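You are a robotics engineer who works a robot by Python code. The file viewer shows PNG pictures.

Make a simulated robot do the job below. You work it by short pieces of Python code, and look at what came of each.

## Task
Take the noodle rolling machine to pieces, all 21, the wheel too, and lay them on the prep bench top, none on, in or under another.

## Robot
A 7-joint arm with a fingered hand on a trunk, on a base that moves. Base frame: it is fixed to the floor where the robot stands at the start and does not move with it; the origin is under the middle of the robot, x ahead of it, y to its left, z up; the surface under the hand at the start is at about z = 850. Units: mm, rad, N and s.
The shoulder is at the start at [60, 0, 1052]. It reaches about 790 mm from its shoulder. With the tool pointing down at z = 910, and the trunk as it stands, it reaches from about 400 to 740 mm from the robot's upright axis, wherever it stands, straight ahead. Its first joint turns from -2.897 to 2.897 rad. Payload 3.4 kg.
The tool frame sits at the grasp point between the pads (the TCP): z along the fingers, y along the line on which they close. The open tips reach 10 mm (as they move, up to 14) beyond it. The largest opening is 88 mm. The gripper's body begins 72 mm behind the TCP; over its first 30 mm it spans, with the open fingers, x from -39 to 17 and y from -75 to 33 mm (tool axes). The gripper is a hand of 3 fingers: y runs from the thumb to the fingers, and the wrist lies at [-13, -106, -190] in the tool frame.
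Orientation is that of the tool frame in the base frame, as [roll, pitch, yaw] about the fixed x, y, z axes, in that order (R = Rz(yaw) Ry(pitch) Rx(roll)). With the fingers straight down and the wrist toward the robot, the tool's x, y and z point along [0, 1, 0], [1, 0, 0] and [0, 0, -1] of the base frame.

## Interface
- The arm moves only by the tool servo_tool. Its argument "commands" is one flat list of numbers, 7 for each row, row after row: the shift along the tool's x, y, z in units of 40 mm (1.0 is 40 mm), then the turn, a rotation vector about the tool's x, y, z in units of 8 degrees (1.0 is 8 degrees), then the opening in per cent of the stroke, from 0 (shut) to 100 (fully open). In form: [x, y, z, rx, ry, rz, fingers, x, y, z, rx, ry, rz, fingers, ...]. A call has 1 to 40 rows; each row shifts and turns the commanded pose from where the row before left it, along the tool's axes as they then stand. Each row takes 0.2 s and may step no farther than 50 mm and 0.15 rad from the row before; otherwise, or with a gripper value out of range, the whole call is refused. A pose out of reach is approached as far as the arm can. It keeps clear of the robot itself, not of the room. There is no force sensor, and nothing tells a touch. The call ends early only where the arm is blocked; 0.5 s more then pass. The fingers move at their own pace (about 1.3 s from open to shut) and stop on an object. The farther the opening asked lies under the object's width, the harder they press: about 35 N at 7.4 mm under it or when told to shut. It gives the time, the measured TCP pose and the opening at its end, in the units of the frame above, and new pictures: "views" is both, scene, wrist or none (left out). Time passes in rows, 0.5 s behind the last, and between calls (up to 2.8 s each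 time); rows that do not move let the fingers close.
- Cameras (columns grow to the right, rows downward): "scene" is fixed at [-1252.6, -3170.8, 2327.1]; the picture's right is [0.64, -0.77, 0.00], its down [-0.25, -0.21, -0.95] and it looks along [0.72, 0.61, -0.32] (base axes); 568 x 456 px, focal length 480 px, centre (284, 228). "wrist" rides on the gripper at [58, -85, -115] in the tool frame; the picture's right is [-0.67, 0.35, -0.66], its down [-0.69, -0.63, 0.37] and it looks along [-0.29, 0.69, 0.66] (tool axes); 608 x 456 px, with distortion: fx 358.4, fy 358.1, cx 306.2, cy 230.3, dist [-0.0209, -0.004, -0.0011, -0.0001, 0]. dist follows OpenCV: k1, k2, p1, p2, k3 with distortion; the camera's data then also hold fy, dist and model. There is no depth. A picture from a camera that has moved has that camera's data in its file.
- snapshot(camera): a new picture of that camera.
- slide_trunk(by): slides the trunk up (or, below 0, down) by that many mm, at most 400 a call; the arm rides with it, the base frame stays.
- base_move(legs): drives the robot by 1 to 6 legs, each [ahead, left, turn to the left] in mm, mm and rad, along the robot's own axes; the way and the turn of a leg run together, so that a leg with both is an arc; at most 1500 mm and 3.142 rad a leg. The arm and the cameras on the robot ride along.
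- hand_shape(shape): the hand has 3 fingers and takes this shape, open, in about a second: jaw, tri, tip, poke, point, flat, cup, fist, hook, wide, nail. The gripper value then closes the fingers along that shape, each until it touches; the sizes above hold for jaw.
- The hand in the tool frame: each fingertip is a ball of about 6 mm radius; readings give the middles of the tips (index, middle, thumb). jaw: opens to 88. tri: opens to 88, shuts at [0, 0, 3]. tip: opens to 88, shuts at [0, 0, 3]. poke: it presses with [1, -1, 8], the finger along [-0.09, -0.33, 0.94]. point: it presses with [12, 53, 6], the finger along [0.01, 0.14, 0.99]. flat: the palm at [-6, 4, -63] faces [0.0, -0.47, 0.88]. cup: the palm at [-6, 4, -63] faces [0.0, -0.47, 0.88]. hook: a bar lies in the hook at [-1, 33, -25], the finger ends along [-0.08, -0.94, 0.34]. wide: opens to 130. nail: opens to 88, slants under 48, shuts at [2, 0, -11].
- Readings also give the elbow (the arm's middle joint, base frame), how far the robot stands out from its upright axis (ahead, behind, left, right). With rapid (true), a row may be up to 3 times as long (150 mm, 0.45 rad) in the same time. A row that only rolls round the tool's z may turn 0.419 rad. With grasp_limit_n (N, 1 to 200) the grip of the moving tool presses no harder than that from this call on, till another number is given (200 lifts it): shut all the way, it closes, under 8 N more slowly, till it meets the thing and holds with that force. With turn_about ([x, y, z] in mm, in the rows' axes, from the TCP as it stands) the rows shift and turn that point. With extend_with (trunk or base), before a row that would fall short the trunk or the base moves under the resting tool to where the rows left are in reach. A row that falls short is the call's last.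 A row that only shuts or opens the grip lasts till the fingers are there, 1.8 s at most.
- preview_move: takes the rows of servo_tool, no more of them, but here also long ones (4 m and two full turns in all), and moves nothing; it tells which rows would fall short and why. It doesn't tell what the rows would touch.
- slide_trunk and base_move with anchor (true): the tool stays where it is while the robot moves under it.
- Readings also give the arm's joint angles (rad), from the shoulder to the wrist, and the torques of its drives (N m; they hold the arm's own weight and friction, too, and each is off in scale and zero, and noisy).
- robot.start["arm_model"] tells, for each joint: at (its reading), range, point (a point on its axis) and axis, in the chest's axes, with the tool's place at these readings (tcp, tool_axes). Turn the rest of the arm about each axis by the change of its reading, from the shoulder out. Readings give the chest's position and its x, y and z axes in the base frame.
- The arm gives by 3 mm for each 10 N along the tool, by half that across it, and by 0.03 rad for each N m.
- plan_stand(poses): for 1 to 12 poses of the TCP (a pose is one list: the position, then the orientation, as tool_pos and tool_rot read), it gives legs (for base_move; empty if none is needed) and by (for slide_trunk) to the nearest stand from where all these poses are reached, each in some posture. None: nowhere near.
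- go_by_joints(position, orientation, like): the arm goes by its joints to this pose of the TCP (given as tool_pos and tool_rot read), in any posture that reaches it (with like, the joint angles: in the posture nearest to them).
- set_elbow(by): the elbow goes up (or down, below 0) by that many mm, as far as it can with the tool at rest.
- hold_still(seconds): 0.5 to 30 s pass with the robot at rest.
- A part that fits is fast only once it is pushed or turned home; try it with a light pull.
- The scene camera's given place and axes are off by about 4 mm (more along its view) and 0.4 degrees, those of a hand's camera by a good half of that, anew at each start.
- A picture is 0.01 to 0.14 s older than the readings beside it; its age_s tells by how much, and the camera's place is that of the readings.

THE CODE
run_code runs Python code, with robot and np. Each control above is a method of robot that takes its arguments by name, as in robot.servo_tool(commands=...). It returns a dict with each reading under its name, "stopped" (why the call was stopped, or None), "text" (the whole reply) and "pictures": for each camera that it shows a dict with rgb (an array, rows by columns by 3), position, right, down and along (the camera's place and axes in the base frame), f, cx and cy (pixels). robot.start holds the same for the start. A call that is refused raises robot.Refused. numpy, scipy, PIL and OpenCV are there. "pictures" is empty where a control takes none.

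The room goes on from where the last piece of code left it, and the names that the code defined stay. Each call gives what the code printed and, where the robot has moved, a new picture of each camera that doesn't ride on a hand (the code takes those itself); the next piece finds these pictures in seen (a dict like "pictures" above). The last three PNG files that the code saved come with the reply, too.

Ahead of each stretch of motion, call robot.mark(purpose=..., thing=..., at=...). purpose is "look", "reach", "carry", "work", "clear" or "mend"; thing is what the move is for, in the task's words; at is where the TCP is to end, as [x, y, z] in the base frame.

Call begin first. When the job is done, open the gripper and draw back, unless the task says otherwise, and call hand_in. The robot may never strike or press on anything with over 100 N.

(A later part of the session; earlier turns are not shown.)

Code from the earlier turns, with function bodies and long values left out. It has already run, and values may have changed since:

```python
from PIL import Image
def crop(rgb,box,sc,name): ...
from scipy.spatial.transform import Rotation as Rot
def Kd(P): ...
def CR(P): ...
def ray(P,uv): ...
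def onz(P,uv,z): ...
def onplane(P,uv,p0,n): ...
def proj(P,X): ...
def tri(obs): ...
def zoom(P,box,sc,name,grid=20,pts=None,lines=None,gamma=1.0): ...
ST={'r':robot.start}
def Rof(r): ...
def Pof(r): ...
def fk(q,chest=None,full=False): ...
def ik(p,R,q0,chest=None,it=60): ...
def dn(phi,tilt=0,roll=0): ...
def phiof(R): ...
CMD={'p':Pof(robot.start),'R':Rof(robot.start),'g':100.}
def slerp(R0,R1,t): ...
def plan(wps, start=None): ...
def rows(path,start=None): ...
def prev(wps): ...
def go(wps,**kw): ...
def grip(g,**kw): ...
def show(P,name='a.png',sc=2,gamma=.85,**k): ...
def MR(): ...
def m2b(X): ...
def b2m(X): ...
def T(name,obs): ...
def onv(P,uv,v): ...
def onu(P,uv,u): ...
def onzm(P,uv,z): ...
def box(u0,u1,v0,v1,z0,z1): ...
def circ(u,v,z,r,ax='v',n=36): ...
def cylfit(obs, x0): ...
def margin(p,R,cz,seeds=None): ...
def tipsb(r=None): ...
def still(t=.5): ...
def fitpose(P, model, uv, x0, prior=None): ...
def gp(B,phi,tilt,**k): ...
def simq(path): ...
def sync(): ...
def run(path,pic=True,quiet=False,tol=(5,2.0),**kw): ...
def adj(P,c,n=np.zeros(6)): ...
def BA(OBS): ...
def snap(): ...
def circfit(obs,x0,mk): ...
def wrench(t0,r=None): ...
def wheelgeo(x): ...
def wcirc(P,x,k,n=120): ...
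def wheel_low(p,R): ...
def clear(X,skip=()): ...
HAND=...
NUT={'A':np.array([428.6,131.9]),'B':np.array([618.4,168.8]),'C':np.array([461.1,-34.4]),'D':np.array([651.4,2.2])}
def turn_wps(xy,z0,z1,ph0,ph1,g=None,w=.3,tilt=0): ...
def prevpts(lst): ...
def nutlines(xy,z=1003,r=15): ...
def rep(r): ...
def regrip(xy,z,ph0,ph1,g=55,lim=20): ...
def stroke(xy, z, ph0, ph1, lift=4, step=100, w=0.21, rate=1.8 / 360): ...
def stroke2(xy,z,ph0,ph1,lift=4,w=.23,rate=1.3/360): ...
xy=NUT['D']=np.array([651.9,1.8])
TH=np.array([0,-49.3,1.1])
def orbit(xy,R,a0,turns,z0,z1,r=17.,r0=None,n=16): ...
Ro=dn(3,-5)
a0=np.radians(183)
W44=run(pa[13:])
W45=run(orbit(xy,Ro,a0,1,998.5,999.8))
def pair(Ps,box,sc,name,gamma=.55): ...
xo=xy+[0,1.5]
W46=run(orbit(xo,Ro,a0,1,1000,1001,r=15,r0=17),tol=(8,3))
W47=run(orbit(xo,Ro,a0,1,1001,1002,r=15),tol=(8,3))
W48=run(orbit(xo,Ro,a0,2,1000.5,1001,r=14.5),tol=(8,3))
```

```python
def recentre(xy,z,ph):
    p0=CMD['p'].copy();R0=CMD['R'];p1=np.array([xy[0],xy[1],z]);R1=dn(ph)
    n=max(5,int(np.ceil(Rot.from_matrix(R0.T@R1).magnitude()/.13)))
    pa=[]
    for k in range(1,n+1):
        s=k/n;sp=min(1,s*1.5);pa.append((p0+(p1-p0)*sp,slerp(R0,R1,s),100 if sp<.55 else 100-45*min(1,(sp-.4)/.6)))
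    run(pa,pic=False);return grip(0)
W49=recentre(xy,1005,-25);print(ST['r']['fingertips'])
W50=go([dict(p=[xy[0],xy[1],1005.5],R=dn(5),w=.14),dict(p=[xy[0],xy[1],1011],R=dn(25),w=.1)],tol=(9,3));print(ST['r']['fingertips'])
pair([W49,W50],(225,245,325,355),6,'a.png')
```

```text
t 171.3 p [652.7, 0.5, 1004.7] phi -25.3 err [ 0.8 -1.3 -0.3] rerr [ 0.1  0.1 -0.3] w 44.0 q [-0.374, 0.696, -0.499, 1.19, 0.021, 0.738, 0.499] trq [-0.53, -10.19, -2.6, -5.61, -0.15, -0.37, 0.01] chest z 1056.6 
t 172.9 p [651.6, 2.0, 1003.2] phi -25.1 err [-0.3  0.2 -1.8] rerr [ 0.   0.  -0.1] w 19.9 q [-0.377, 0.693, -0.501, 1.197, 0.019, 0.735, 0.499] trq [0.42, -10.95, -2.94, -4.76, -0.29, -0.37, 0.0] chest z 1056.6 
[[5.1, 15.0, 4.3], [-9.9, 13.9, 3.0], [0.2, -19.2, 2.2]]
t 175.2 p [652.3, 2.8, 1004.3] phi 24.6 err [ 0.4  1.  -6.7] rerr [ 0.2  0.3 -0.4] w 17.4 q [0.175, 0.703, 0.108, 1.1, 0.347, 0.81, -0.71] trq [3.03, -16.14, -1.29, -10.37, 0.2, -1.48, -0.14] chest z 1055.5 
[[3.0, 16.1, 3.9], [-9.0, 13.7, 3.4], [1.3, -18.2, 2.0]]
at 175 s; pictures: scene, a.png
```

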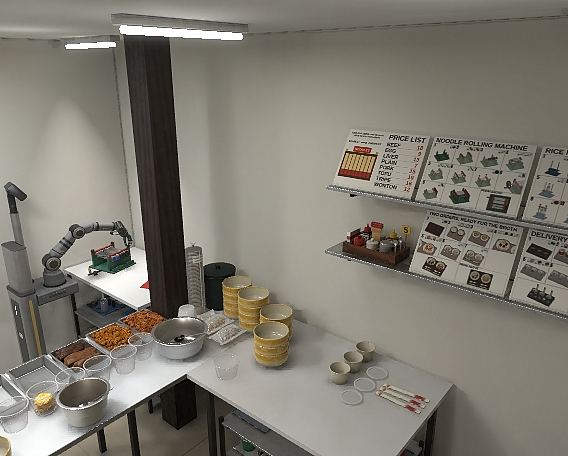

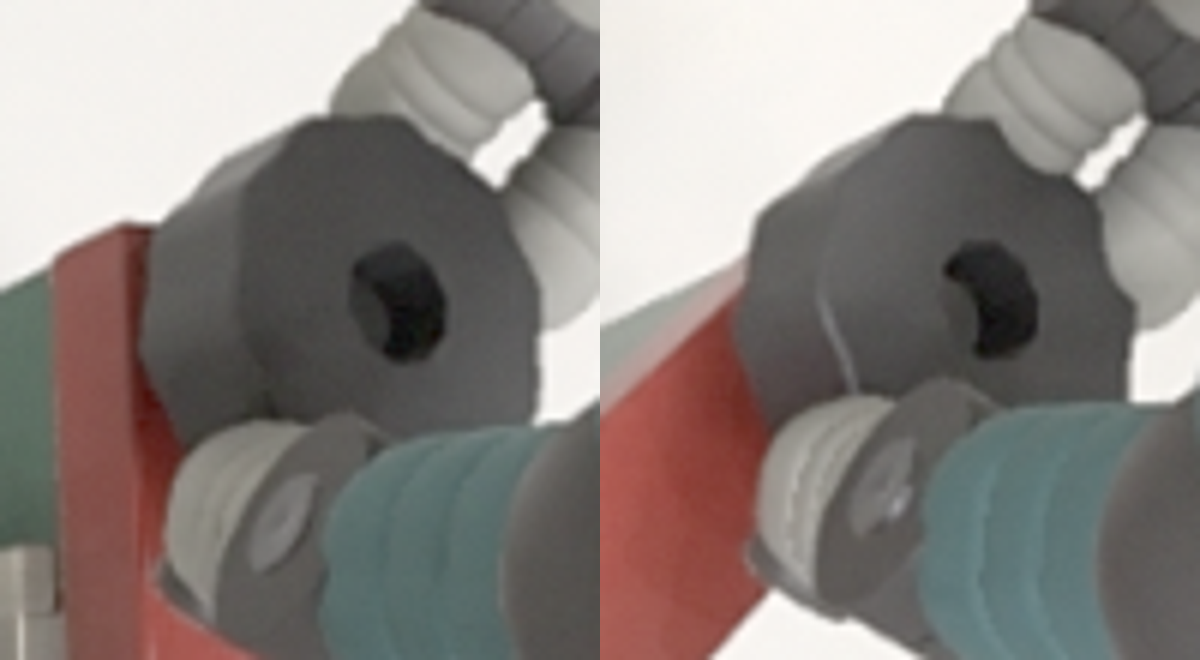

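```python
def finish(xy,z,lo,hi,nmax=3):
    for i in range(nmax):
        regrip(xy,z,phiof(CMD['R']),lo,g=48)
        P,lag,z1=stroke2(xy,z,lo,hi,lift=5,w=.2)
        if lag<2.5: return P,True
        z+=(hi-lo)/360*1.5
    return P,False
W51=go([dict(p=[xy[0],xy[1],1009],R=dn(54),w=.14)],tol=(9,3));lag=CMD['p'][2]-Pof(ST['r'])[2];print(lag)
free=lag<2
if not free: W51,free=finish(xy,1005,-62,54,2)
print(free)
pair([W50,W51],(225,245,325,355),6,'a.png')
```

```text
t 177.0 p [652.1, 3.3, 1004.5] phi 53.8 err [ 0.2  1.5 -4.5] rerr [ 0.2  0.3 -0.2] w 16.0 q [0.255, 1.011, 0.264, 0.593, 0.363, 1.258, -1.147] trq [2.99, -15.46, -0.9, -9.0, -0.03, -1.77, -0.2] chest z 1055.4 
4.5
t 179.9 p [652.1, 1.2, 1003.7] phi -62.4 err [ 0.2 -0.6 -1.3] rerr [ 0.   0.  -0.4] w 41.9 q [-0.426, 0.988, -0.686, 0.754, -0.033, 1.243, 1.178] trq [-0.43, -12.39, -3.19, -4.26, -0.44, -0.29, -0.01] chest z 1055.5 
t 181.6 p [651.8, 1.4, 1003.2] phi -62.3 err [-0.1 -0.4 -1.8] rerr [-0.1  0.  -0.3] w 17.2 q [-0.429, 0.986, -0.686, 0.757, -0.033, 1.241, 1.178] trq [0.2, -12.95, -3.52, -4.86, -0.51, -0.63, 0.06] chest z 1055.4 
t 184.5 p [653.4, 2.4, 1006.0] phi 53.9 err [ 1.5  0.6 -4.4] rerr [-0.2 -0.1 -0.1] w 14.9 q [0.265, 1.005, 0.298, 0.604, 0.326, 1.244, -1.141] trq [1.44, -16.45, 0.7, -8.38, 0.65, -0.34, -0.07] chest z 1056.5 
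  lag 4.4
t 187.0 p [652.8, 0.8, 1005.3] phi -62.4 err [ 0.9 -1.  -0.2] rerr [ 0.  -0.2 -0.4] w 42.3 q [-0.433, 0.986, -0.703, 0.757, -0.017, 1.239, 1.175] trq [0.44, -11.72, -3.21, -4.66, -0.39, -0.17, 0.04] chest z 1054.6 
t 188.6 p [652.7, 1.5, 1003.2] phi -62.2 err [ 0.8 -0.3 -2.3] rerr [-0.1 -0.2 -0.2] w 19.9 q [-0.436, 0.986, -0.703, 0.761, -0.019, 1.236, 1.173] trq [0.77, -12.19, -3.71, -3.55, -0.72, -0.01, -0.01] chest z 1054.6 
t 191.7 p [651.3, 1.5, 1008.3] phi 53.7 err [-0.6 -0.3 -2.6] rerr [ 0.   0.6 -0.3] w 17.8 q [0.257, 1.009, 0.279, 0.586, 0.342, 1.265, -1.131] trq [3.13, -12.86, -1.29, -6.91, -0.58, -1.24, -0.28] chest z 1054.7 
  lag 2.6
False
at 192 s; pictures: scene, a.png
```

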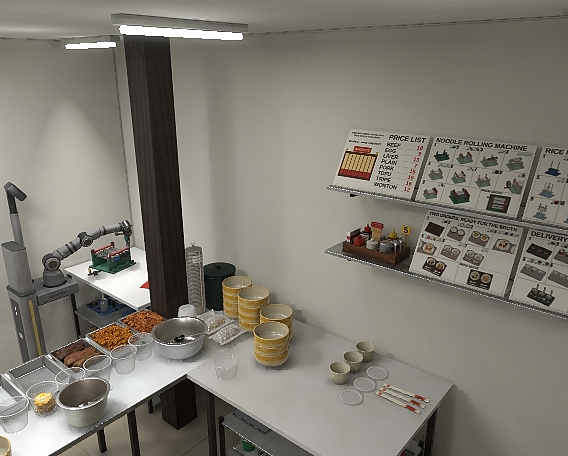

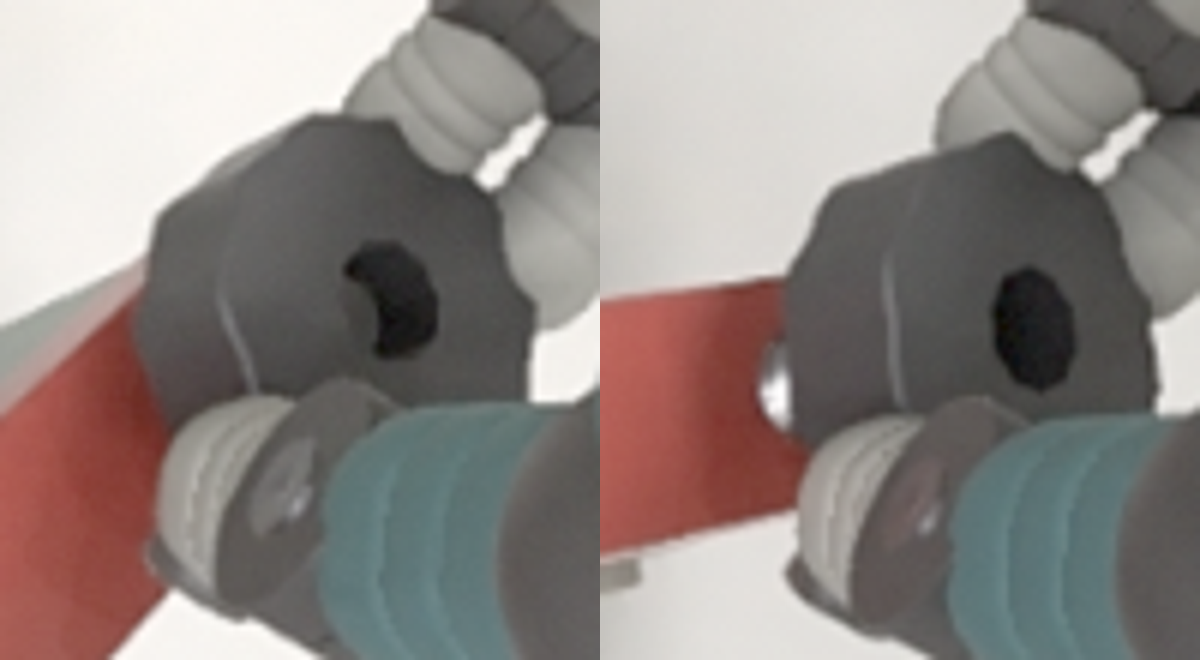

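```python
tgt=np.array([668,-196.])
robot.mark(purpose='carry',thing='rear right nut',at=[tgt[0],tgt[1],863])
t0=ST['r']['joint torques']
W52=go([dict(p=[xy[0],xy[1],1017],R=dn(50),v=3,b=2),dict(p=[xy[0],xy[1],1030],R=dn(42),v=6)],tol=(9,3));print(ST['r']['fingertips'])
zoom(W52,(200,230,360,380),5,'b.png',gamma=.6,grid=10)
```

```text
t 193.3 p [651.9, 0.5, 1028.0] phi 41.7 err [ 0.  -1.3 -2. ] rerr [-0.   0.2 -0.3] w 18.3 q [0.255, 0.845, 0.234, 0.799, 0.34, 1.098, -0.958] trq [0.2, -12.31, 0.12, -5.16, 0.47, -0.3, 0.06] chest z 1054.6 
[[5.2, 12.0, 3.4], [-8.7, 15.6, 2.7], [-3.2, -17.3, 2.1]]
at 193 s; pictures: scene, b.png
```

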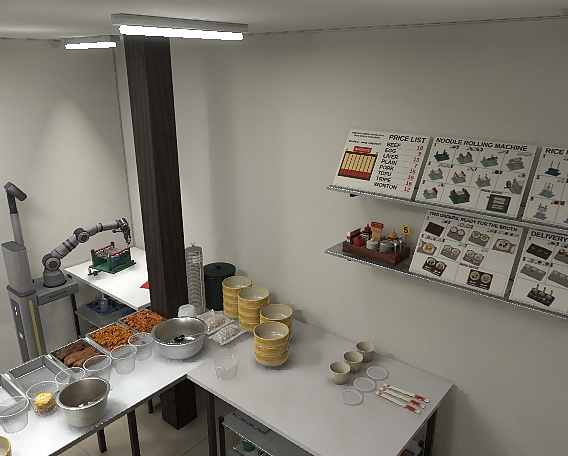

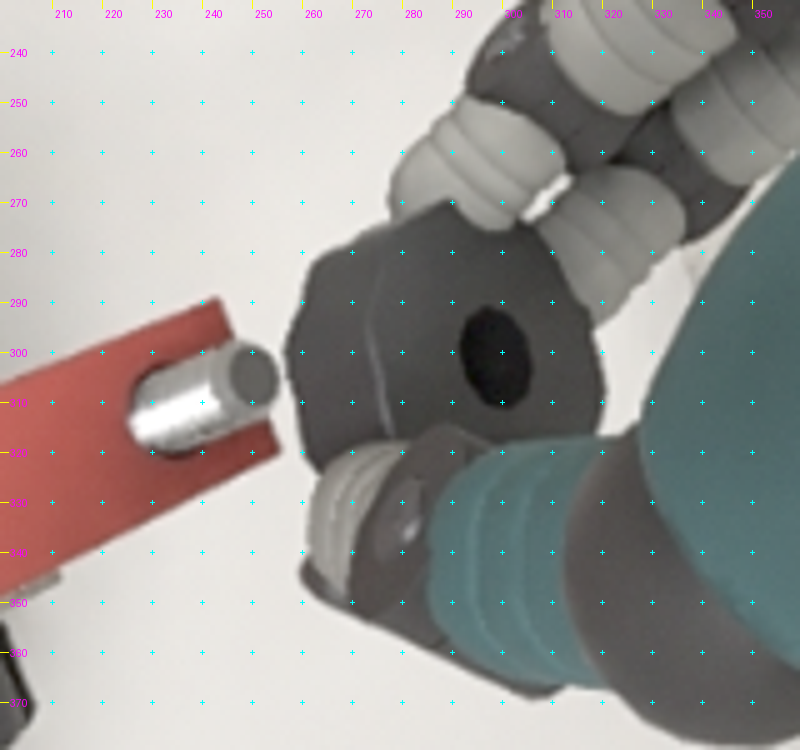

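```python
wps=[dict(p=[655,-110,1030],R=dn(15),b=60,w=.14),dict(p=[tgt[0]-4,tgt[1]+3,930],R=dn(-12),b=25,w=.14),dict(p=[tgt[0],tgt[1],878],R=dn(-15),v=22,b=6),dict(p=[tgt[0],tgt[1],865],v=7)]
pv=prev(wps);assert 'every row' in pv,pv
go(wps,pic=False)
W53=grip(46)
xy=NUT['B']
robot.mark(purpose='reach',thing='rear left nut',at=[xy[0],xy[1],1000])
wps=[dict(p=[665,-193,905],v=20,b=20,g=50),dict(p=[635,-115,1050],R=dn(-10),b=60),dict(p=[xy[0]-2,xy[1]-10,1050],R=dn(-15),b=30,g=52),dict(p=[xy[0],xy[1],1014],R=dn(-16),v=16)]
pv=prev(wps);assert 'every row' in pv,pv
pa=plan(wps);print(min(clear(HAND@R.T+p) for p,R,g in pa[:-3]))
W54=run(pa);print(ST['r']['stands out'],ST['r']['elbow'])
zoom(W53,(200,220,420,400),4,'b.png',gamma=.6,grid=10)
zoom(W54,(190,200,380,390),4.5,'a.png',gamma=.6,lines=nutlines(xy,r=14),pts=tipsb())
```

```text
t 195.8 p [667.5, -197.4, 863.6] phi -15.2 err [-0.5 -1.4 -1.4] rerr [ 0.2  0.  -0.2] w 18.0 q [0.283, 1.035, -0.126, 0.995, 0.3, 0.489, -0.265] trq [-0.14, -11.08, -0.98, -4.32, 0.11, -0.37, 0.05] chest z 1054.7 
t 197.1 p [667.4, -196.5, 863.0] phi -15.2 err [-0.6 -0.5 -2. ] rerr [ 0.2  0.2 -0.2] w 40.0 q [0.283, 1.035, -0.126, 0.995, 0.3, 0.487, -0.267] trq [-0.15, -12.81, -1.04, -5.45, 0.14, -0.41, 0.02] chest z 1055.8 
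(43, 'D')
t 200.8 p [619.3, 168.0, 1013.4] phi -16.2 err [ 0.9 -0.8 -0.6] rerr [-0.1  0.2 -0.2] w 44.5 q [-0.653, 0.665, -0.429, 1.189, -0.162, 0.817, 0.74] trq [-0.41, -10.19, -2.3, -5.14, -0.24, -0.46, 0.06] chest z 1055.5 
[672.0, 245.0, 273.0, 237.0] [216.6, 100.5, 1241.2]
at 201 s; pictures: scene, b.png, a.png
```

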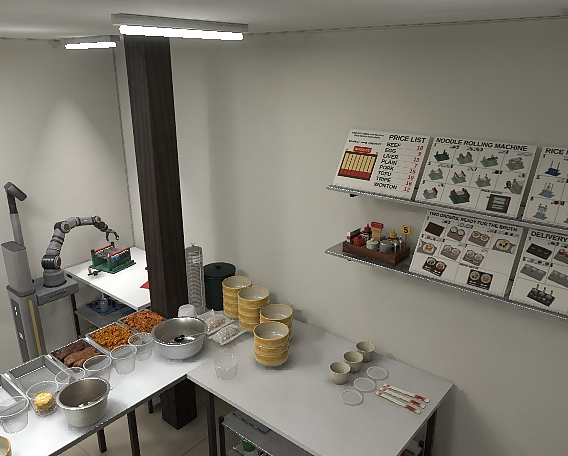

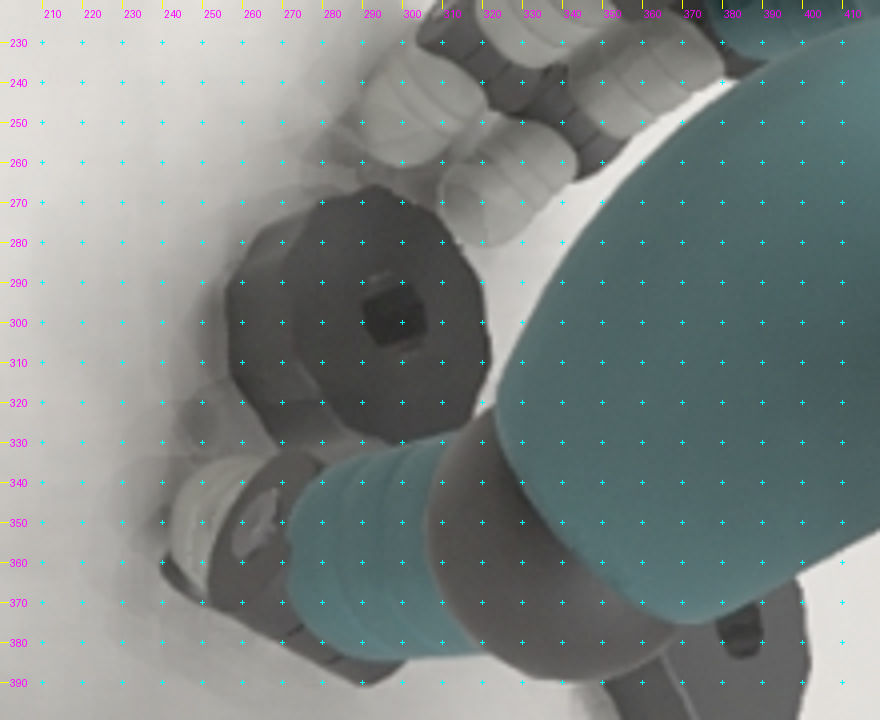

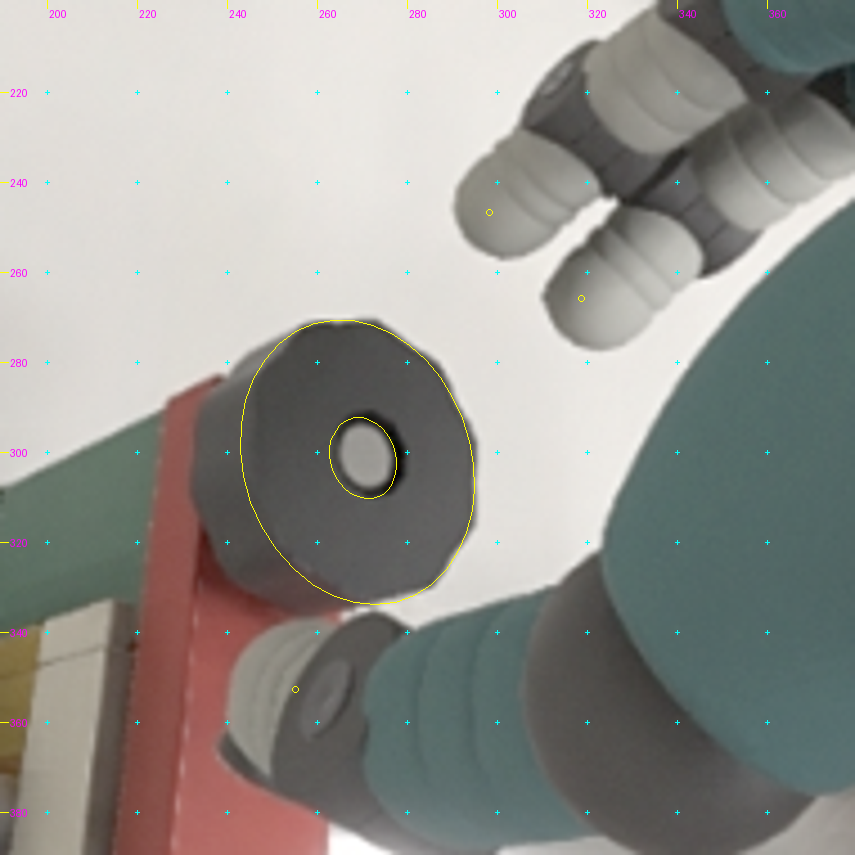

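```python
xy=NUT['B']=np.array([618.6,168.4])
go([dict(p=[xy[0],xy[1],999.5],v=8)],pic=False,quiet=True)
grip(0,pic=False)
robot.mark(purpose='work',thing='rear left nut: unscrew',at=[xy[0],xy[1],1005])
go(turn_wps(xy,999.5,999.8,-16,35,w=.2),pic=False)
def spin_start(xy,ph,turns,z1):
    Ro=dn(ph,-5);a0=np.radians(ph+180)
    pst=np.array([xy[0]+24*np.cos(a0),xy[1]+24*np.sin(a0),997.5])-Ro@TH
    p0=CMD['p'].copy();R0=CMD['R']
    return Ro,a0,[(p0,R0,55)]+[(p0+(pst-p0)*s,slerp(R0,Ro,s),g) for s,g in ((.25,75),(.5,90),(.75,100),(1,100))]+orbit(xy,Ro,a0,turns,997.5,z1,r=14.5,r0=24)
xo=xy+[0,.7]
Ro,a0,pa=spin_start(xo,35,2,998.5)
pv=robot.preview_move(commands=rows(pa))['text'];assert 'every row' in pv,pv
W55=run(pa,tol=(8,3));print(tipsb()[2],np.linalg.norm(tipsb()[2,:2]-xy),ST['r']['stands out'])
W56=run(orbit(xo,Ro,a0,2,998.5,1000,r=14.5),tol=(8,3));print(tipsb()[2])
pair([W55,W56],(195,305,295,415),6,'a.png')
```

```text
t 203.6 p [619.3, 167.1, 997.6] phi -16.2 err [ 0.7 -1.3 -1.9] rerr [-0.1  0.2 -0.2] w 19.4 q [-0.654, 0.679, -0.431, 1.218, -0.164, 0.777, 0.754] trq [-0.41, -11.11, -2.01, -5.4, -0.11, -0.53, 0.03] chest z 1055.5 
t 205.2 p [620.0, 168.7, 998.3] phi 34.9 err [ 1.4  0.3 -1.5] rerr [ 0.  -0.2 -0.1] w 17.6 q [-0.059, 0.641, 0.213, 1.234, 0.19, 0.686, -0.529] trq [0.29, -11.82, 0.82, -6.38, 0.41, -0.08, -0.02] chest z 1056.9 
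t 214.3 p [646.3, 187.5, 1001.4] phi 34.8 err [-0.6 -1.4 -2.5] rerr [-0.1  0.1 -0.2] w 87.1 q [-0.079, 0.731, 0.23, 1.11, 0.197, 0.642, -0.527] trq [0.29, -11.05, 0.61, -5.76, 0.23, -0.62, -0.06] chest z 1055.5 
[605.9 153.4 996.9] 19.622059425095987 [707.0, 245.0, 238.0, 237.0]
t 221.3 p [645.3, 186.8, 1004.7] phi 34.8 err [-1.6 -2.1 -0.7] rerr [-0.2  0.1 -0.2] w 87.1 q [-0.077, 0.726, 0.234, 1.114, 0.192, 0.644, -0.522] trq [0.77, -10.92, 0.23, -6.36, 0.17, -0.87, -0.09] chest z 1055.5 
[ 605.3  153.9 1001.2]
at 221 s; pictures: scene, a.png
```

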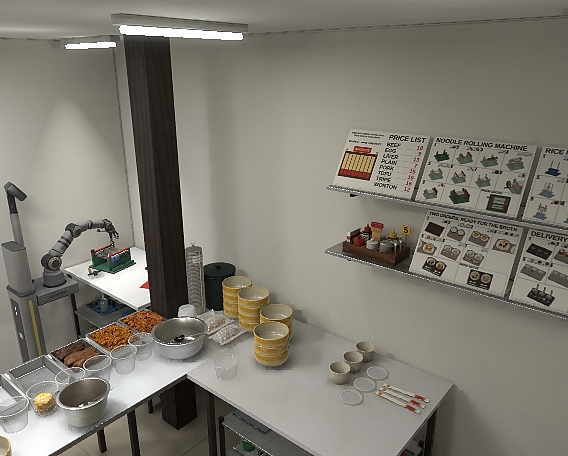

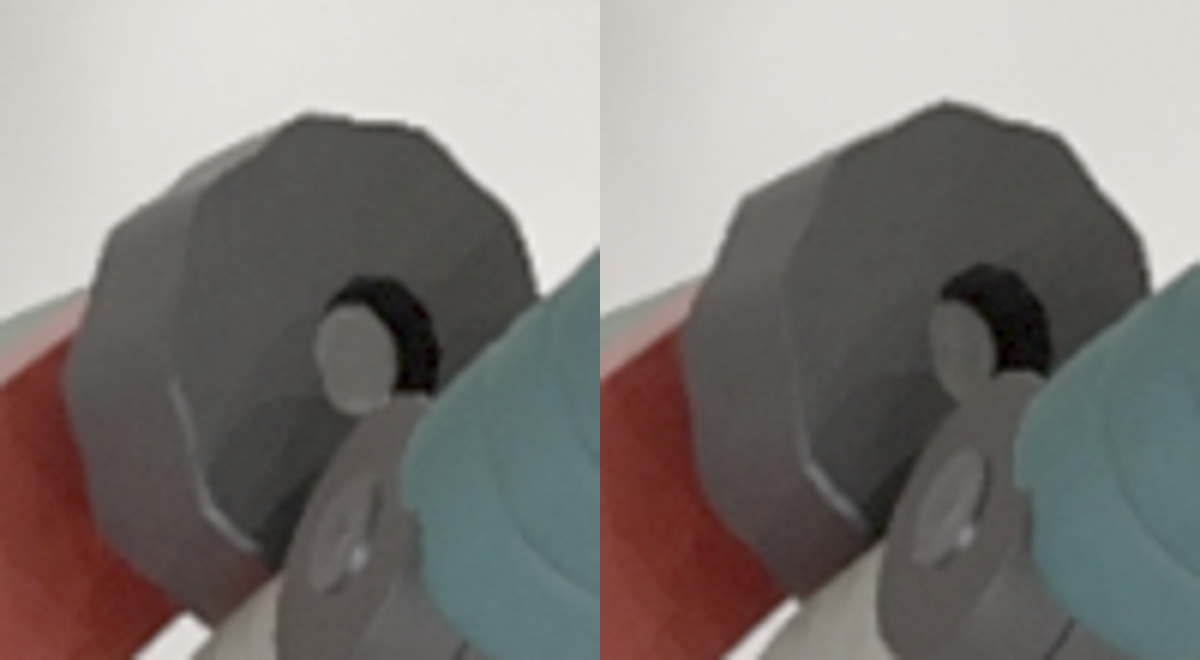

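```python
W57=run(orbit(xo,Ro,a0,2,999.5,1000,r=14.5),tol=(8,3));print(tipsb()[2])
W58=run(orbit(xo,Ro,a0,1,1000,1000.5,r=14.5),tol=(8,3));print(tipsb()[2])
pair([W57,W58],(195,305,295,415),6,'a.png')
```

```text
t 228.4 p [645.4, 187.3, 1004.6] phi 34.8 err [-1.5 -1.6 -0.8] rerr [-0.2  0.1 -0.2] w 85.2 q [-0.075, 0.728, 0.237, 1.112, 0.188, 0.644, -0.518] trq [1.38, -11.18, -0.15, -6.42, 0.02, -0.95, -0.13] chest z 1055.5 
[ 601.3  157.7 1000. ]
t 232.3 p [649.2, 186.2, 1003.4] phi 34.9 err [ 2.3 -2.7 -2.5] rerr [-0.1  0.1 -0.1] w 85.2 q [-0.072, 0.73, 0.241, 1.108, 0.187, 0.646, -0.524] trq [0.17, -11.43, 0.76, -5.12, 0.34, -0.6, -0.03] chest z 1055.5 
[ 605.3  150.2 1001.5]
at 232 s; pictures: scene, a.png
```

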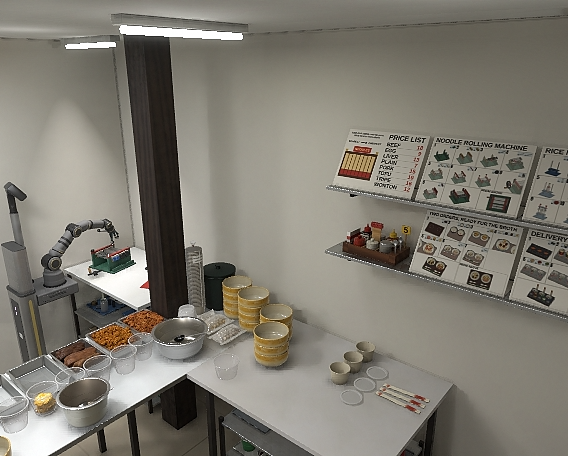

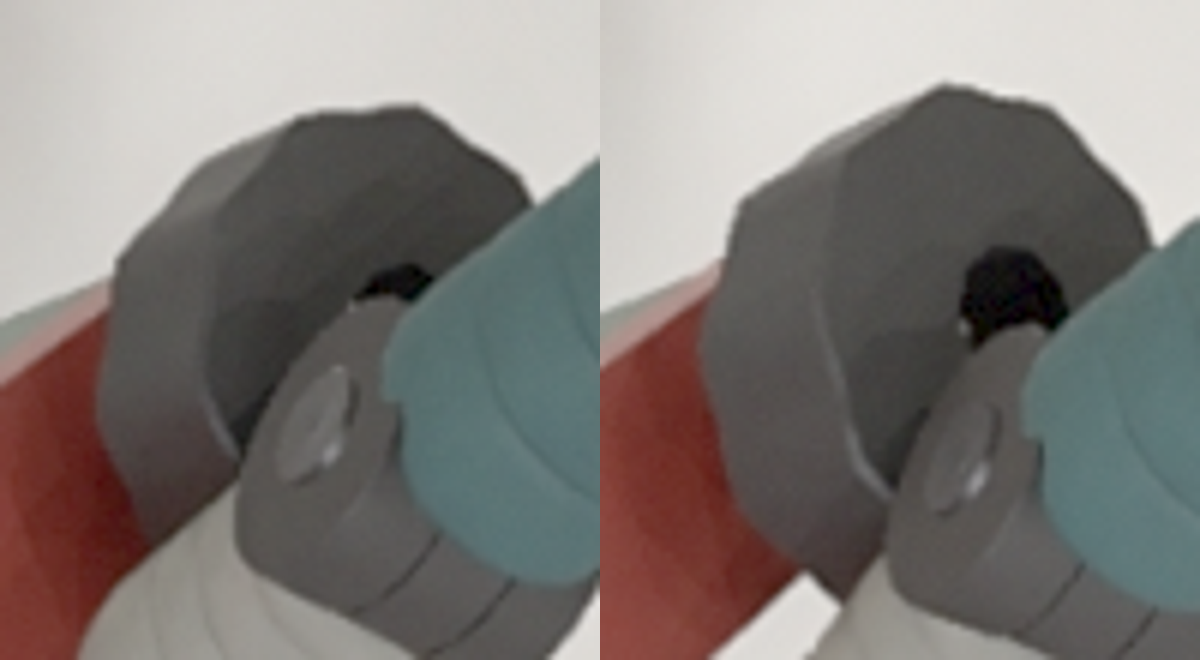

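```python
def onaxis(P,uv,xy):
    o,v=ray(P,uv);t=np.dot(xy-o[:2],v[:2])/np.dot(v[:2],v[:2]);return o+v*t
print(onaxis(W58,(263.2,354.2),xy),onaxis(W56,(260.5,358.5),xy))
W59=recentre(xy,1006,15);print(ST['r']['fingertips'],onaxis(W59,(292,296),xy))
W60=go([dict(p=[xy[0],xy[1],1012],R=dn(40),w=.1)],tol=(9,3));print(ST['r']['fingertips'])
pair([W59,W60],(225,245,325,355),6,'a.png')
```

```text
[ 619.   171.8 1012.1] [ 618.7  169.3 1008.8]
t 234.0 p [619.4, 167.4, 1003.7] phi 14.9 err [ 0.8 -1.  -2.3] rerr [ 0.3 -0.1 -0.1] w 52.9 q [-0.295, 0.579, -0.04, 1.299, 0.033, 0.616, -0.01] trq [-0.36, -10.04, -0.89, -5.71, 0.01, -0.43, 0.06] chest z 1055.5 
t 235.8 p [619.6, 167.1, 1003.4] phi 14.9 err [ 1.  -1.3 -2.6] rerr [ 0.3 -0.  -0.1] w 20.2 q [-0.295, 0.579, -0.04, 1.299, 0.033, 0.616, -0.012] trq [-0.33, -10.57, -0.36, -5.45, 0.19, -0.37, 0.01] chest z 1055.5 
[[4.6, 16.0, 2.7], [-8.8, 11.9, 2.7], [0.8, -17.0, 2.1]] [ 618.5  168.  1006.8]
t 237.5 p [620.9, 167.3, 1009.2] phi 39.9 err [ 2.3 -1.1 -2.8] rerr [-0.   0.2 -0.1] w 18.7 q [-0.023, 0.665, 0.258, 1.166, 0.206, 0.768, -0.62] trq [0.11, -10.93, 0.38, -5.07, 0.17, -0.05, 0.01] chest z 1055.5 
[[3.3, 15.6, 3.7], [-9.5, 12.7, 2.3], [0.8, -17.0, 2.1]]
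at 237 s; pictures: scene, a.png
```

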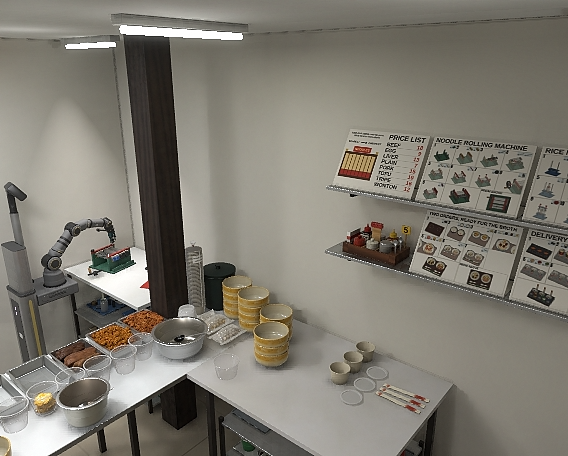

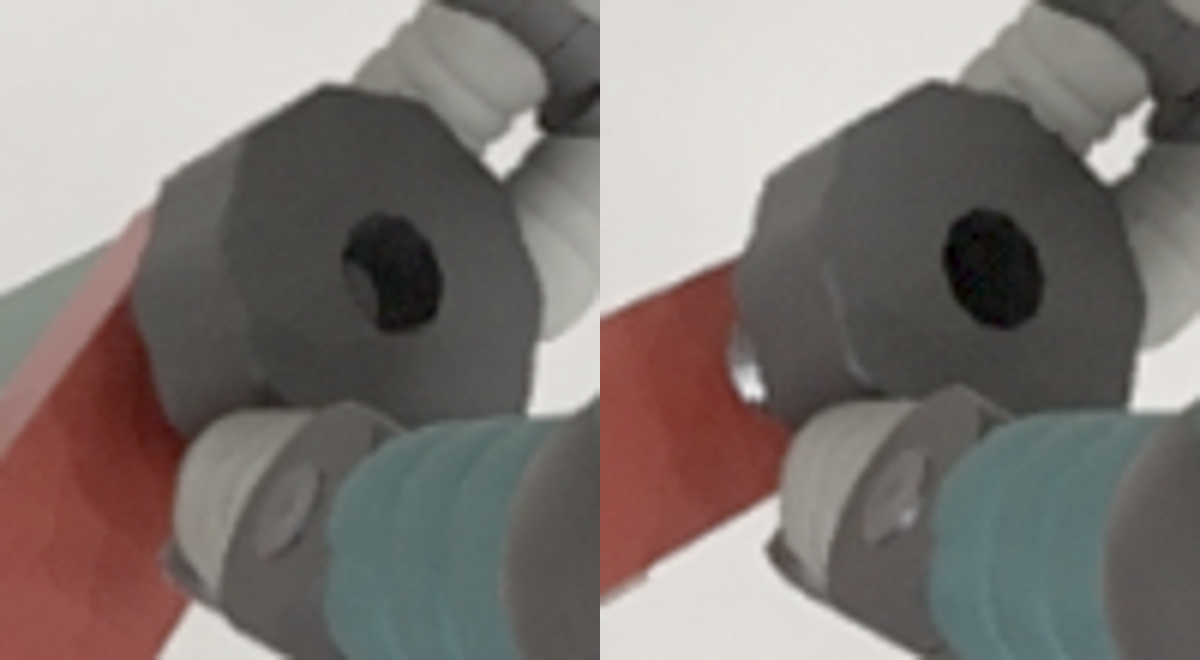

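```python
CMD['p']=CMD['p']+[1,-1.2,-2.3]
tgt=np.array([680,-142.])
robot.mark(purpose='carry',thing='rear left nut',at=[tgt[0],tgt[1],861])
wps=[dict(p=[xy[0]+1,xy[1]-1,1026],v=5,b=3),dict(p=[630,140,1050],R=dn(32),v=25,b=20),dict(p=[655,-90,1045],R=dn(0),b=50,w=.14),dict(p=[tgt[0]-3,tgt[1]+2,930],R=dn(-12),b=25,w=.14),dict(p=[tgt[0],tgt[1],875],R=dn(-13),v=22,b=6),dict(p=[tgt[0],tgt[1],861.5],v=7)]
pv=prev(wps);assert 'every row' in pv,pv
pa=plan(wps);print(min(clear(HAND@R.T+p,skip='B') for p,R,g in pa[5:]))
run(pa,pic=False)
W61=grip(46)
xy=NUT['A']
robot.mark(purpose='reach',thing='front left nut',at=[xy[0],xy[1],1000])
wps=[dict(p=[678,-142,905],v=20,b=20,g=50),dict(p=[630,-105,1055],R=dn(-10),b=60),dict(p=[xy[0]+8,xy[1]-8,1050],R=dn(-10),b=30,g=52),dict(p=[xy[0],xy[1],1014],R=dn(-10),v=16)]
pv=prev(wps);assert 'every row' in pv,pv
pa=plan(wps);print(min(clear(HAND@R.T+p) for p,R,g in pa[:-3]))
W62=run(pa);print(ST['r']['stands out'],ST['r']['elbow'])
zoom(W61,(200,220,420,400),4,'b.png',gamma=.6,grid=10)
zoom(W62,(190,200,380,390),4.5,'a.png',gamma=.6,lines=nutlines(xy,r=14),pts=tipsb())
```

```text
(11, 'roll')
t 241.7 p [678.9, -142.3, 863.4] phi -12.8 err [-1.1 -0.3  1.9] rerr [ 0.1 -0.1  0.2] w 19.4 q [0.202, 1.009, -0.089, 1.045, 0.18, 0.445, -0.136] trq [-0.01, -10.25, -0.7, -3.77, 0.03, -0.13, -0.05] chest z 1055.6 
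t 243.1 p [678.9, -142.6, 861.6] phi -12.9 err [-1.1 -0.6  0.1] rerr [0.1 0.1 0.1] w 40.5 q [0.202, 1.012, -0.089, 1.045, 0.18, 0.445, -0.136] trq [-0.21, -12.8, -1.01, -5.36, 0.08, -0.45, 0.01] chest z 1055.5 
(22, 'roll')
t 246.8 p [427.8, 131.8, 1016.0] phi -10.2 err [-0.8 -0.1  2. ] rerr [-0.1 -0.1 -0.2] w 44.7 q [-0.463, -0.112, 0.021, 2.162, -0.648, 0.661, 1.098] trq [-0.02, -4.63, -0.45, -4.92, -0.19, -0.3, 0.01] chest z 1055.1 
[484.0, 245.0, 239.0, 237.0] [63.6, 2.3, 1316.7]
at 247 s; pictures: scene, b.png, a.png
```

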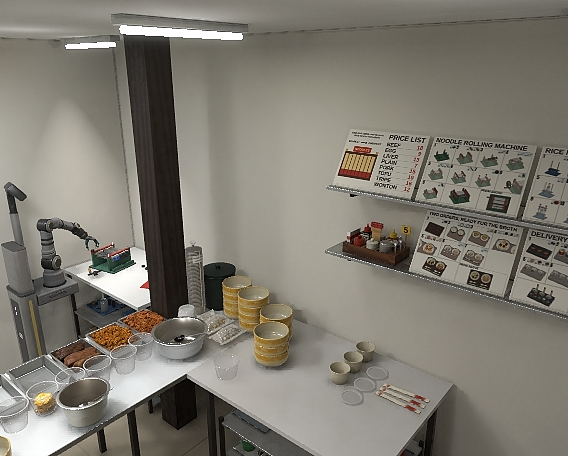

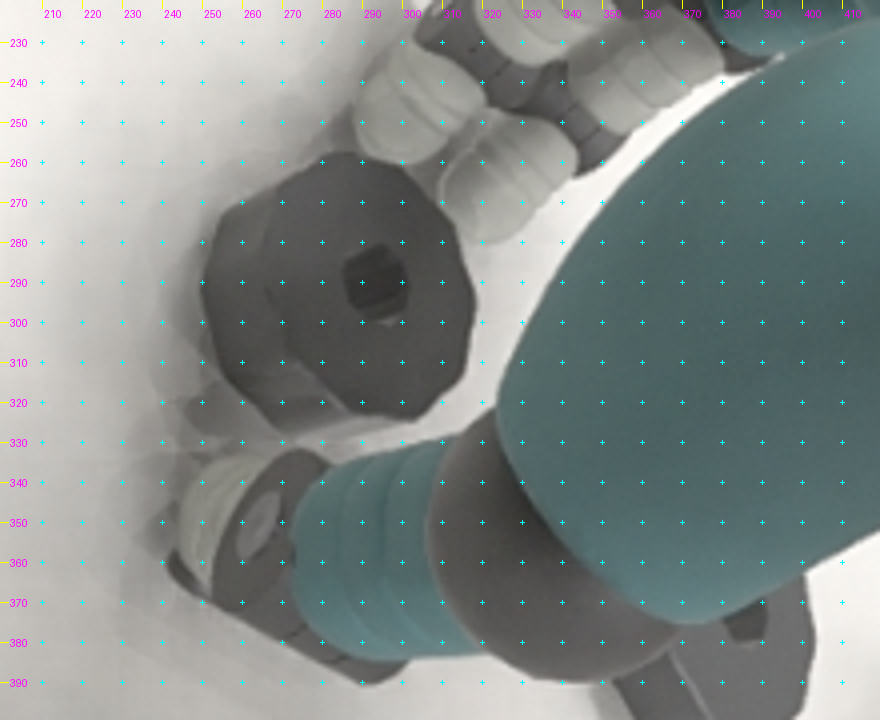

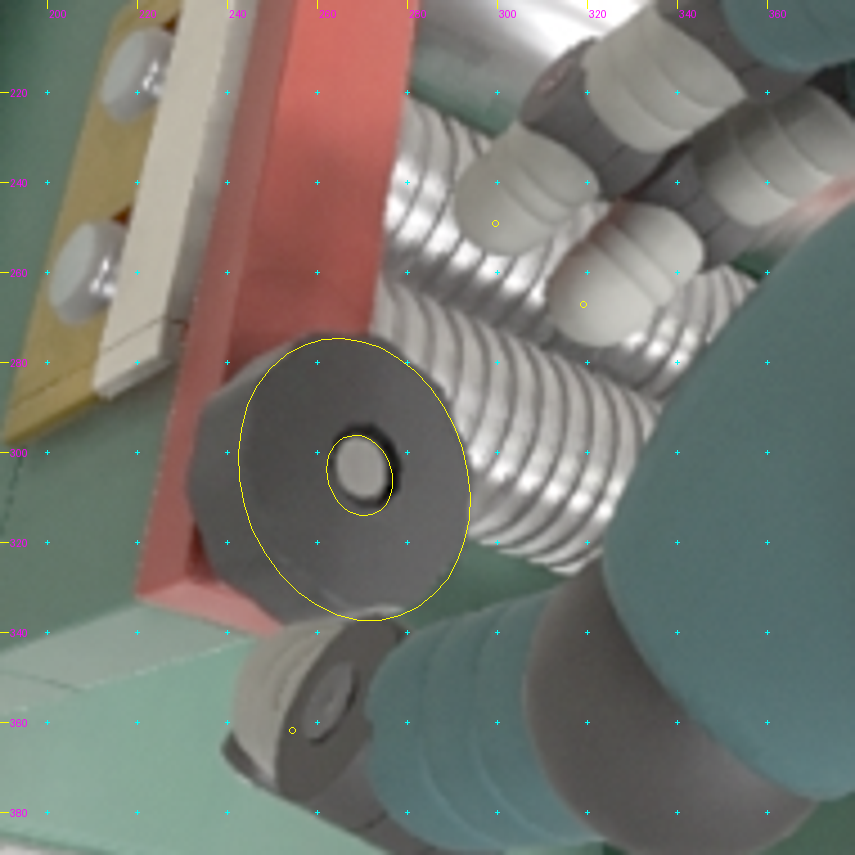

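```python
def fix(f=.8): CMD['p']=CMD['p']+f*(Pof(ST['r'])-CMD['p'])
fix()
xy=NUT['A']=np.array([428.8,131.6])
go([dict(p=[xy[0],xy[1],999.5],v=8)],pic=False,quiet=True)
grip(0,pic=False)
robot.mark(purpose='work',thing='front left nut: unscrew',at=[xy[0],xy[1],1005])
go(turn_wps(xy,999.5,999.8,-10,60,w=.2),pic=False)
xo=xy+[0,.3]
Ro,a0,pa=spin_start(xo,60,2,998.5)
pv=robot.preview_move(commands=rows(pa))['text'];assert 'every row' in pv,pv
W63=run(pa,tol=(8,3));print(tipsb()[2],np.linalg.norm(tipsb()[2,:2]-xy),ST['r']['stands out'])
W64=run(orbit(xo,Ro,a0,2,998.5,999.5,r=14.5),tol=(8,3));print(tipsb()[2])
pair([W63,W64],(195,305,295,415),6,'a.png')
```

```text
t 250.2 p [428.5, 132.1, 998.6] phi -10.4 err [-0.3  0.5 -0.9] rerr [-0.1 -0.1 -0.4] w 20.3 q [-0.456, -0.084, 0.028, 2.192, -0.695, 0.616, 1.155] trq [-0.08, -4.36, -0.38, -5.89, -0.28, -0.5, 0.04] chest z 1054.8 
t 252.3 p [428.9, 131.8, 999.1] phi 59.7 err [ 0.1  0.2 -0.7] rerr [ 0.1 -0.3 -0.3] w 19.7 q [-0.695, 0.042, -0.602, 2.063, 0.794, 0.796, -1.445] trq [-0.12, -4.3, -0.36, -5.68, 0.77, -0.42, -0.08] chest z 1054.8 
t 261.3 p [444.4, 161.9, 1000.3] phi 59.5 err [-1.7  0.1 -3.6] rerr [-0.1  0.1 -0.5] w 81.5 q [-0.67, 0.096, -0.543, 2.032, 0.953, 0.764, -1.525] trq [-0.16, -5.25, -0.77, -6.39, 0.75, -0.4, -0.13] chest z 1054.8 
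[418.4 115.3 995.1] 19.33901357741262 [491.0, 245.0, 238.0, 237.0]
t 268.4 p [447.0, 162.4, 1001.3] phi 59.6 err [ 0.9  0.6 -3.6] rerr [-0.2  0.  -0.4] w 81.9 q [-0.728, 0.103, -0.604, 2.028, 0.963, 0.771, -1.532] trq [-0.29, -5.84, -0.77, -5.78, 0.59, -0.3, 0.0] chest z 1055.9 
[416.8 119.2 997.5]
at 269 s; pictures: scene, a.png
```

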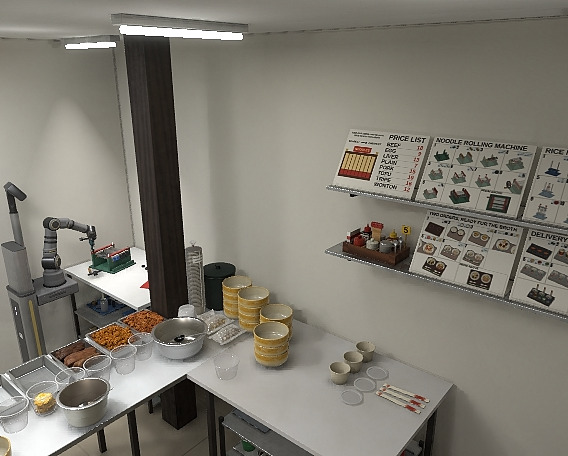

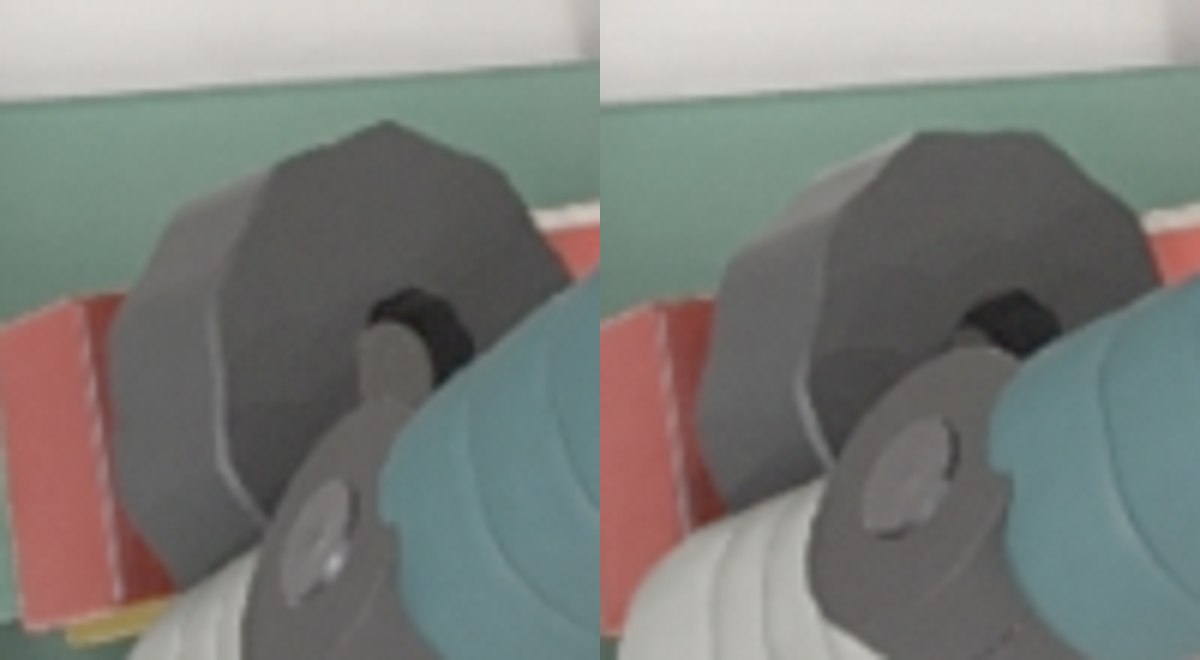

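```python
W65=run(orbit(xo,Ro,a0,2,1001.5,1003,r=14.5),tol=(8,3));print(tipsb()[2])
W66=recentre(xy,1006,45);print(ST['r']['fingertips'])
z0=Pof(ST['r'])[2]
W67=go([dict(p=[xy[0],xy[1],1007],R=dn(75),w=.2,b=.5),dict(p=[xy[0],xy[1],1012],R=dn(100),w=.12)],tol=(9,3));print(ST['r']['fingertips'],Pof(ST['r'])[2]-z0)
pair([W66,W67],(225,245,325,355),6,'a.png')
```

```text
t 277.6 p [444.6, 162.6, 1004.8] phi 59.5 err [-1.5  0.8 -3.6] rerr [-0.2  0.2 -0.5] w 84.9 q [-0.707, 0.091, -0.578, 2.028, 0.941, 0.768, -1.51] trq [0.07, -5.08, -0.83, -6.41, 0.66, -0.49, -0.16] chest z 1055.9 
[ 418.1  114.4 1001. ]
t 279.4 p [429.2, 131.0, 1002.7] phi 44.6 err [ 0.4 -0.6 -3.3] rerr [ 0.1  0.4 -0.4] w 48.1 q [-0.716, -0.052, -0.55, 2.138, 0.621, 0.599, -1.059] trq [-0.08, -4.44, -0.26, -4.85, 0.23, -0.23, -0.01] chest z 1055.8 
t 281.2 p [429.2, 130.6, 1002.5] phi 44.8 err [ 0.4 -1.  -3.5] rerr [ 0.1  0.4 -0.2] w 17.7 q [-0.716, -0.052, -0.55, 2.138, 0.623, 0.6, -1.061] trq [-0.36, -4.74, -0.17, -4.82, 0.38, -0.13, 0.02] chest z 1055.8 
[[5.8, 15.1, 3.1], [-9.9, 13.3, 2.8], [-1.4, -17.7, 2.4]]
t 283.1 p [430.2, 132.9, 1003.7] phi 99.9 err [ 1.4  1.3 -8.3] rerr [-0.1  0.1 -0.1] w 14.8 q [-0.611, 0.342, -0.635, 1.724, 0.852, 1.384, -2.028] trq [0.83, -11.26, -2.59, -8.29, 1.19, 0.89, 0.06] chest z 1056.3 
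[[6.0, 14.6, 3.9], [-8.9, 13.2, 3.9], [0.0, -17.2, 2.6]] 1.2000000000000455
at 283 s; pictures: scene, a.png
```

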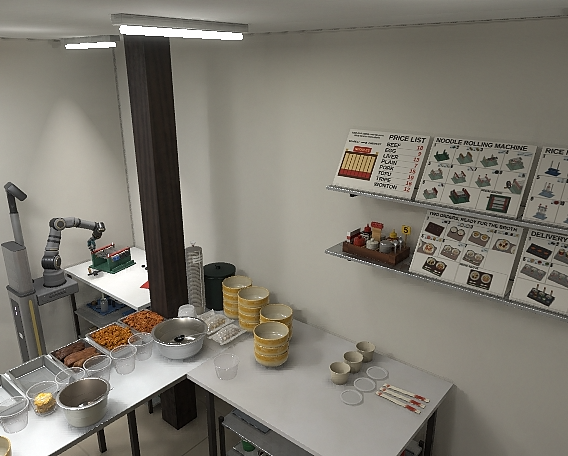

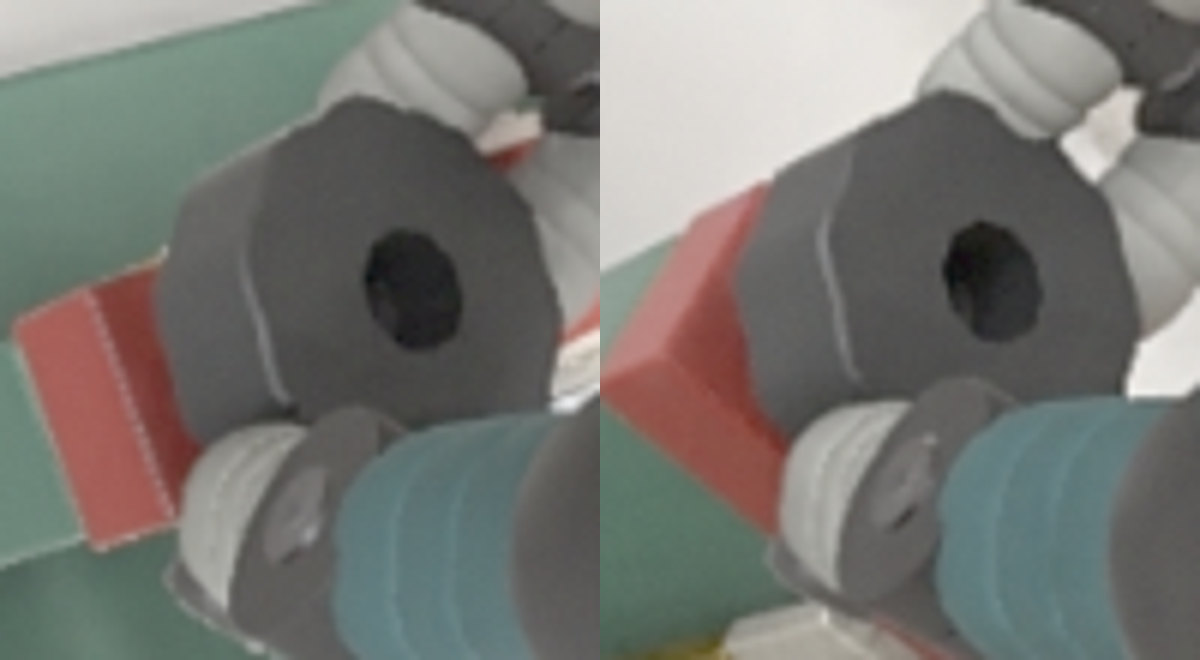

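```python
print(ST['r']['elbow'])
wps=[dict(p=[xy[0],xy[1],1010.5],R=dn(110),w=.14,b=.2),dict(p=[xy[0],xy[1],1011.5],R=dn(160),w=.14)]
pv=prev(wps);print(pv[:200]);assert 'every row' in pv
W68=go(wps,tol=(9,3));print(ST['r']['fingertips'],Pof(ST['r'])[2]-z0,ST['r']['elbow'])
pair([W67,W68],(225,245,325,355),6,'a.png')
```

```text
[164.3, 46.1, 1292.3]
every row is in reach
fingertips at the last pose, as now bent (base frame): [[413.0, 132.0, 1005.0], [420.0, 145.0, 1005.0], [445.0, 126.0, 1006.0]]
t 285.3 p [430.1, 133.5, 1008.7] phi 159.6 err [ 1.3  1.9 -2.8] rerr [ 0.1  0.1 -0.4] w 14.6 q [-0.482, 0.642, -0.407, 1.234, 0.525, 1.901, -2.691] trq [1.28, -10.12, -2.25, -4.65, -0.33, 0.0, -0.03] chest z 1054.8 
[[6.8, 15.0, 5.0], [-8.9, 13.2, 3.9], [-1.0, -15.5, 2.0]] 6.2000000000000455 [229.1, 70.9, 1247.1]
at 285 s; pictures: scene, a.png
```

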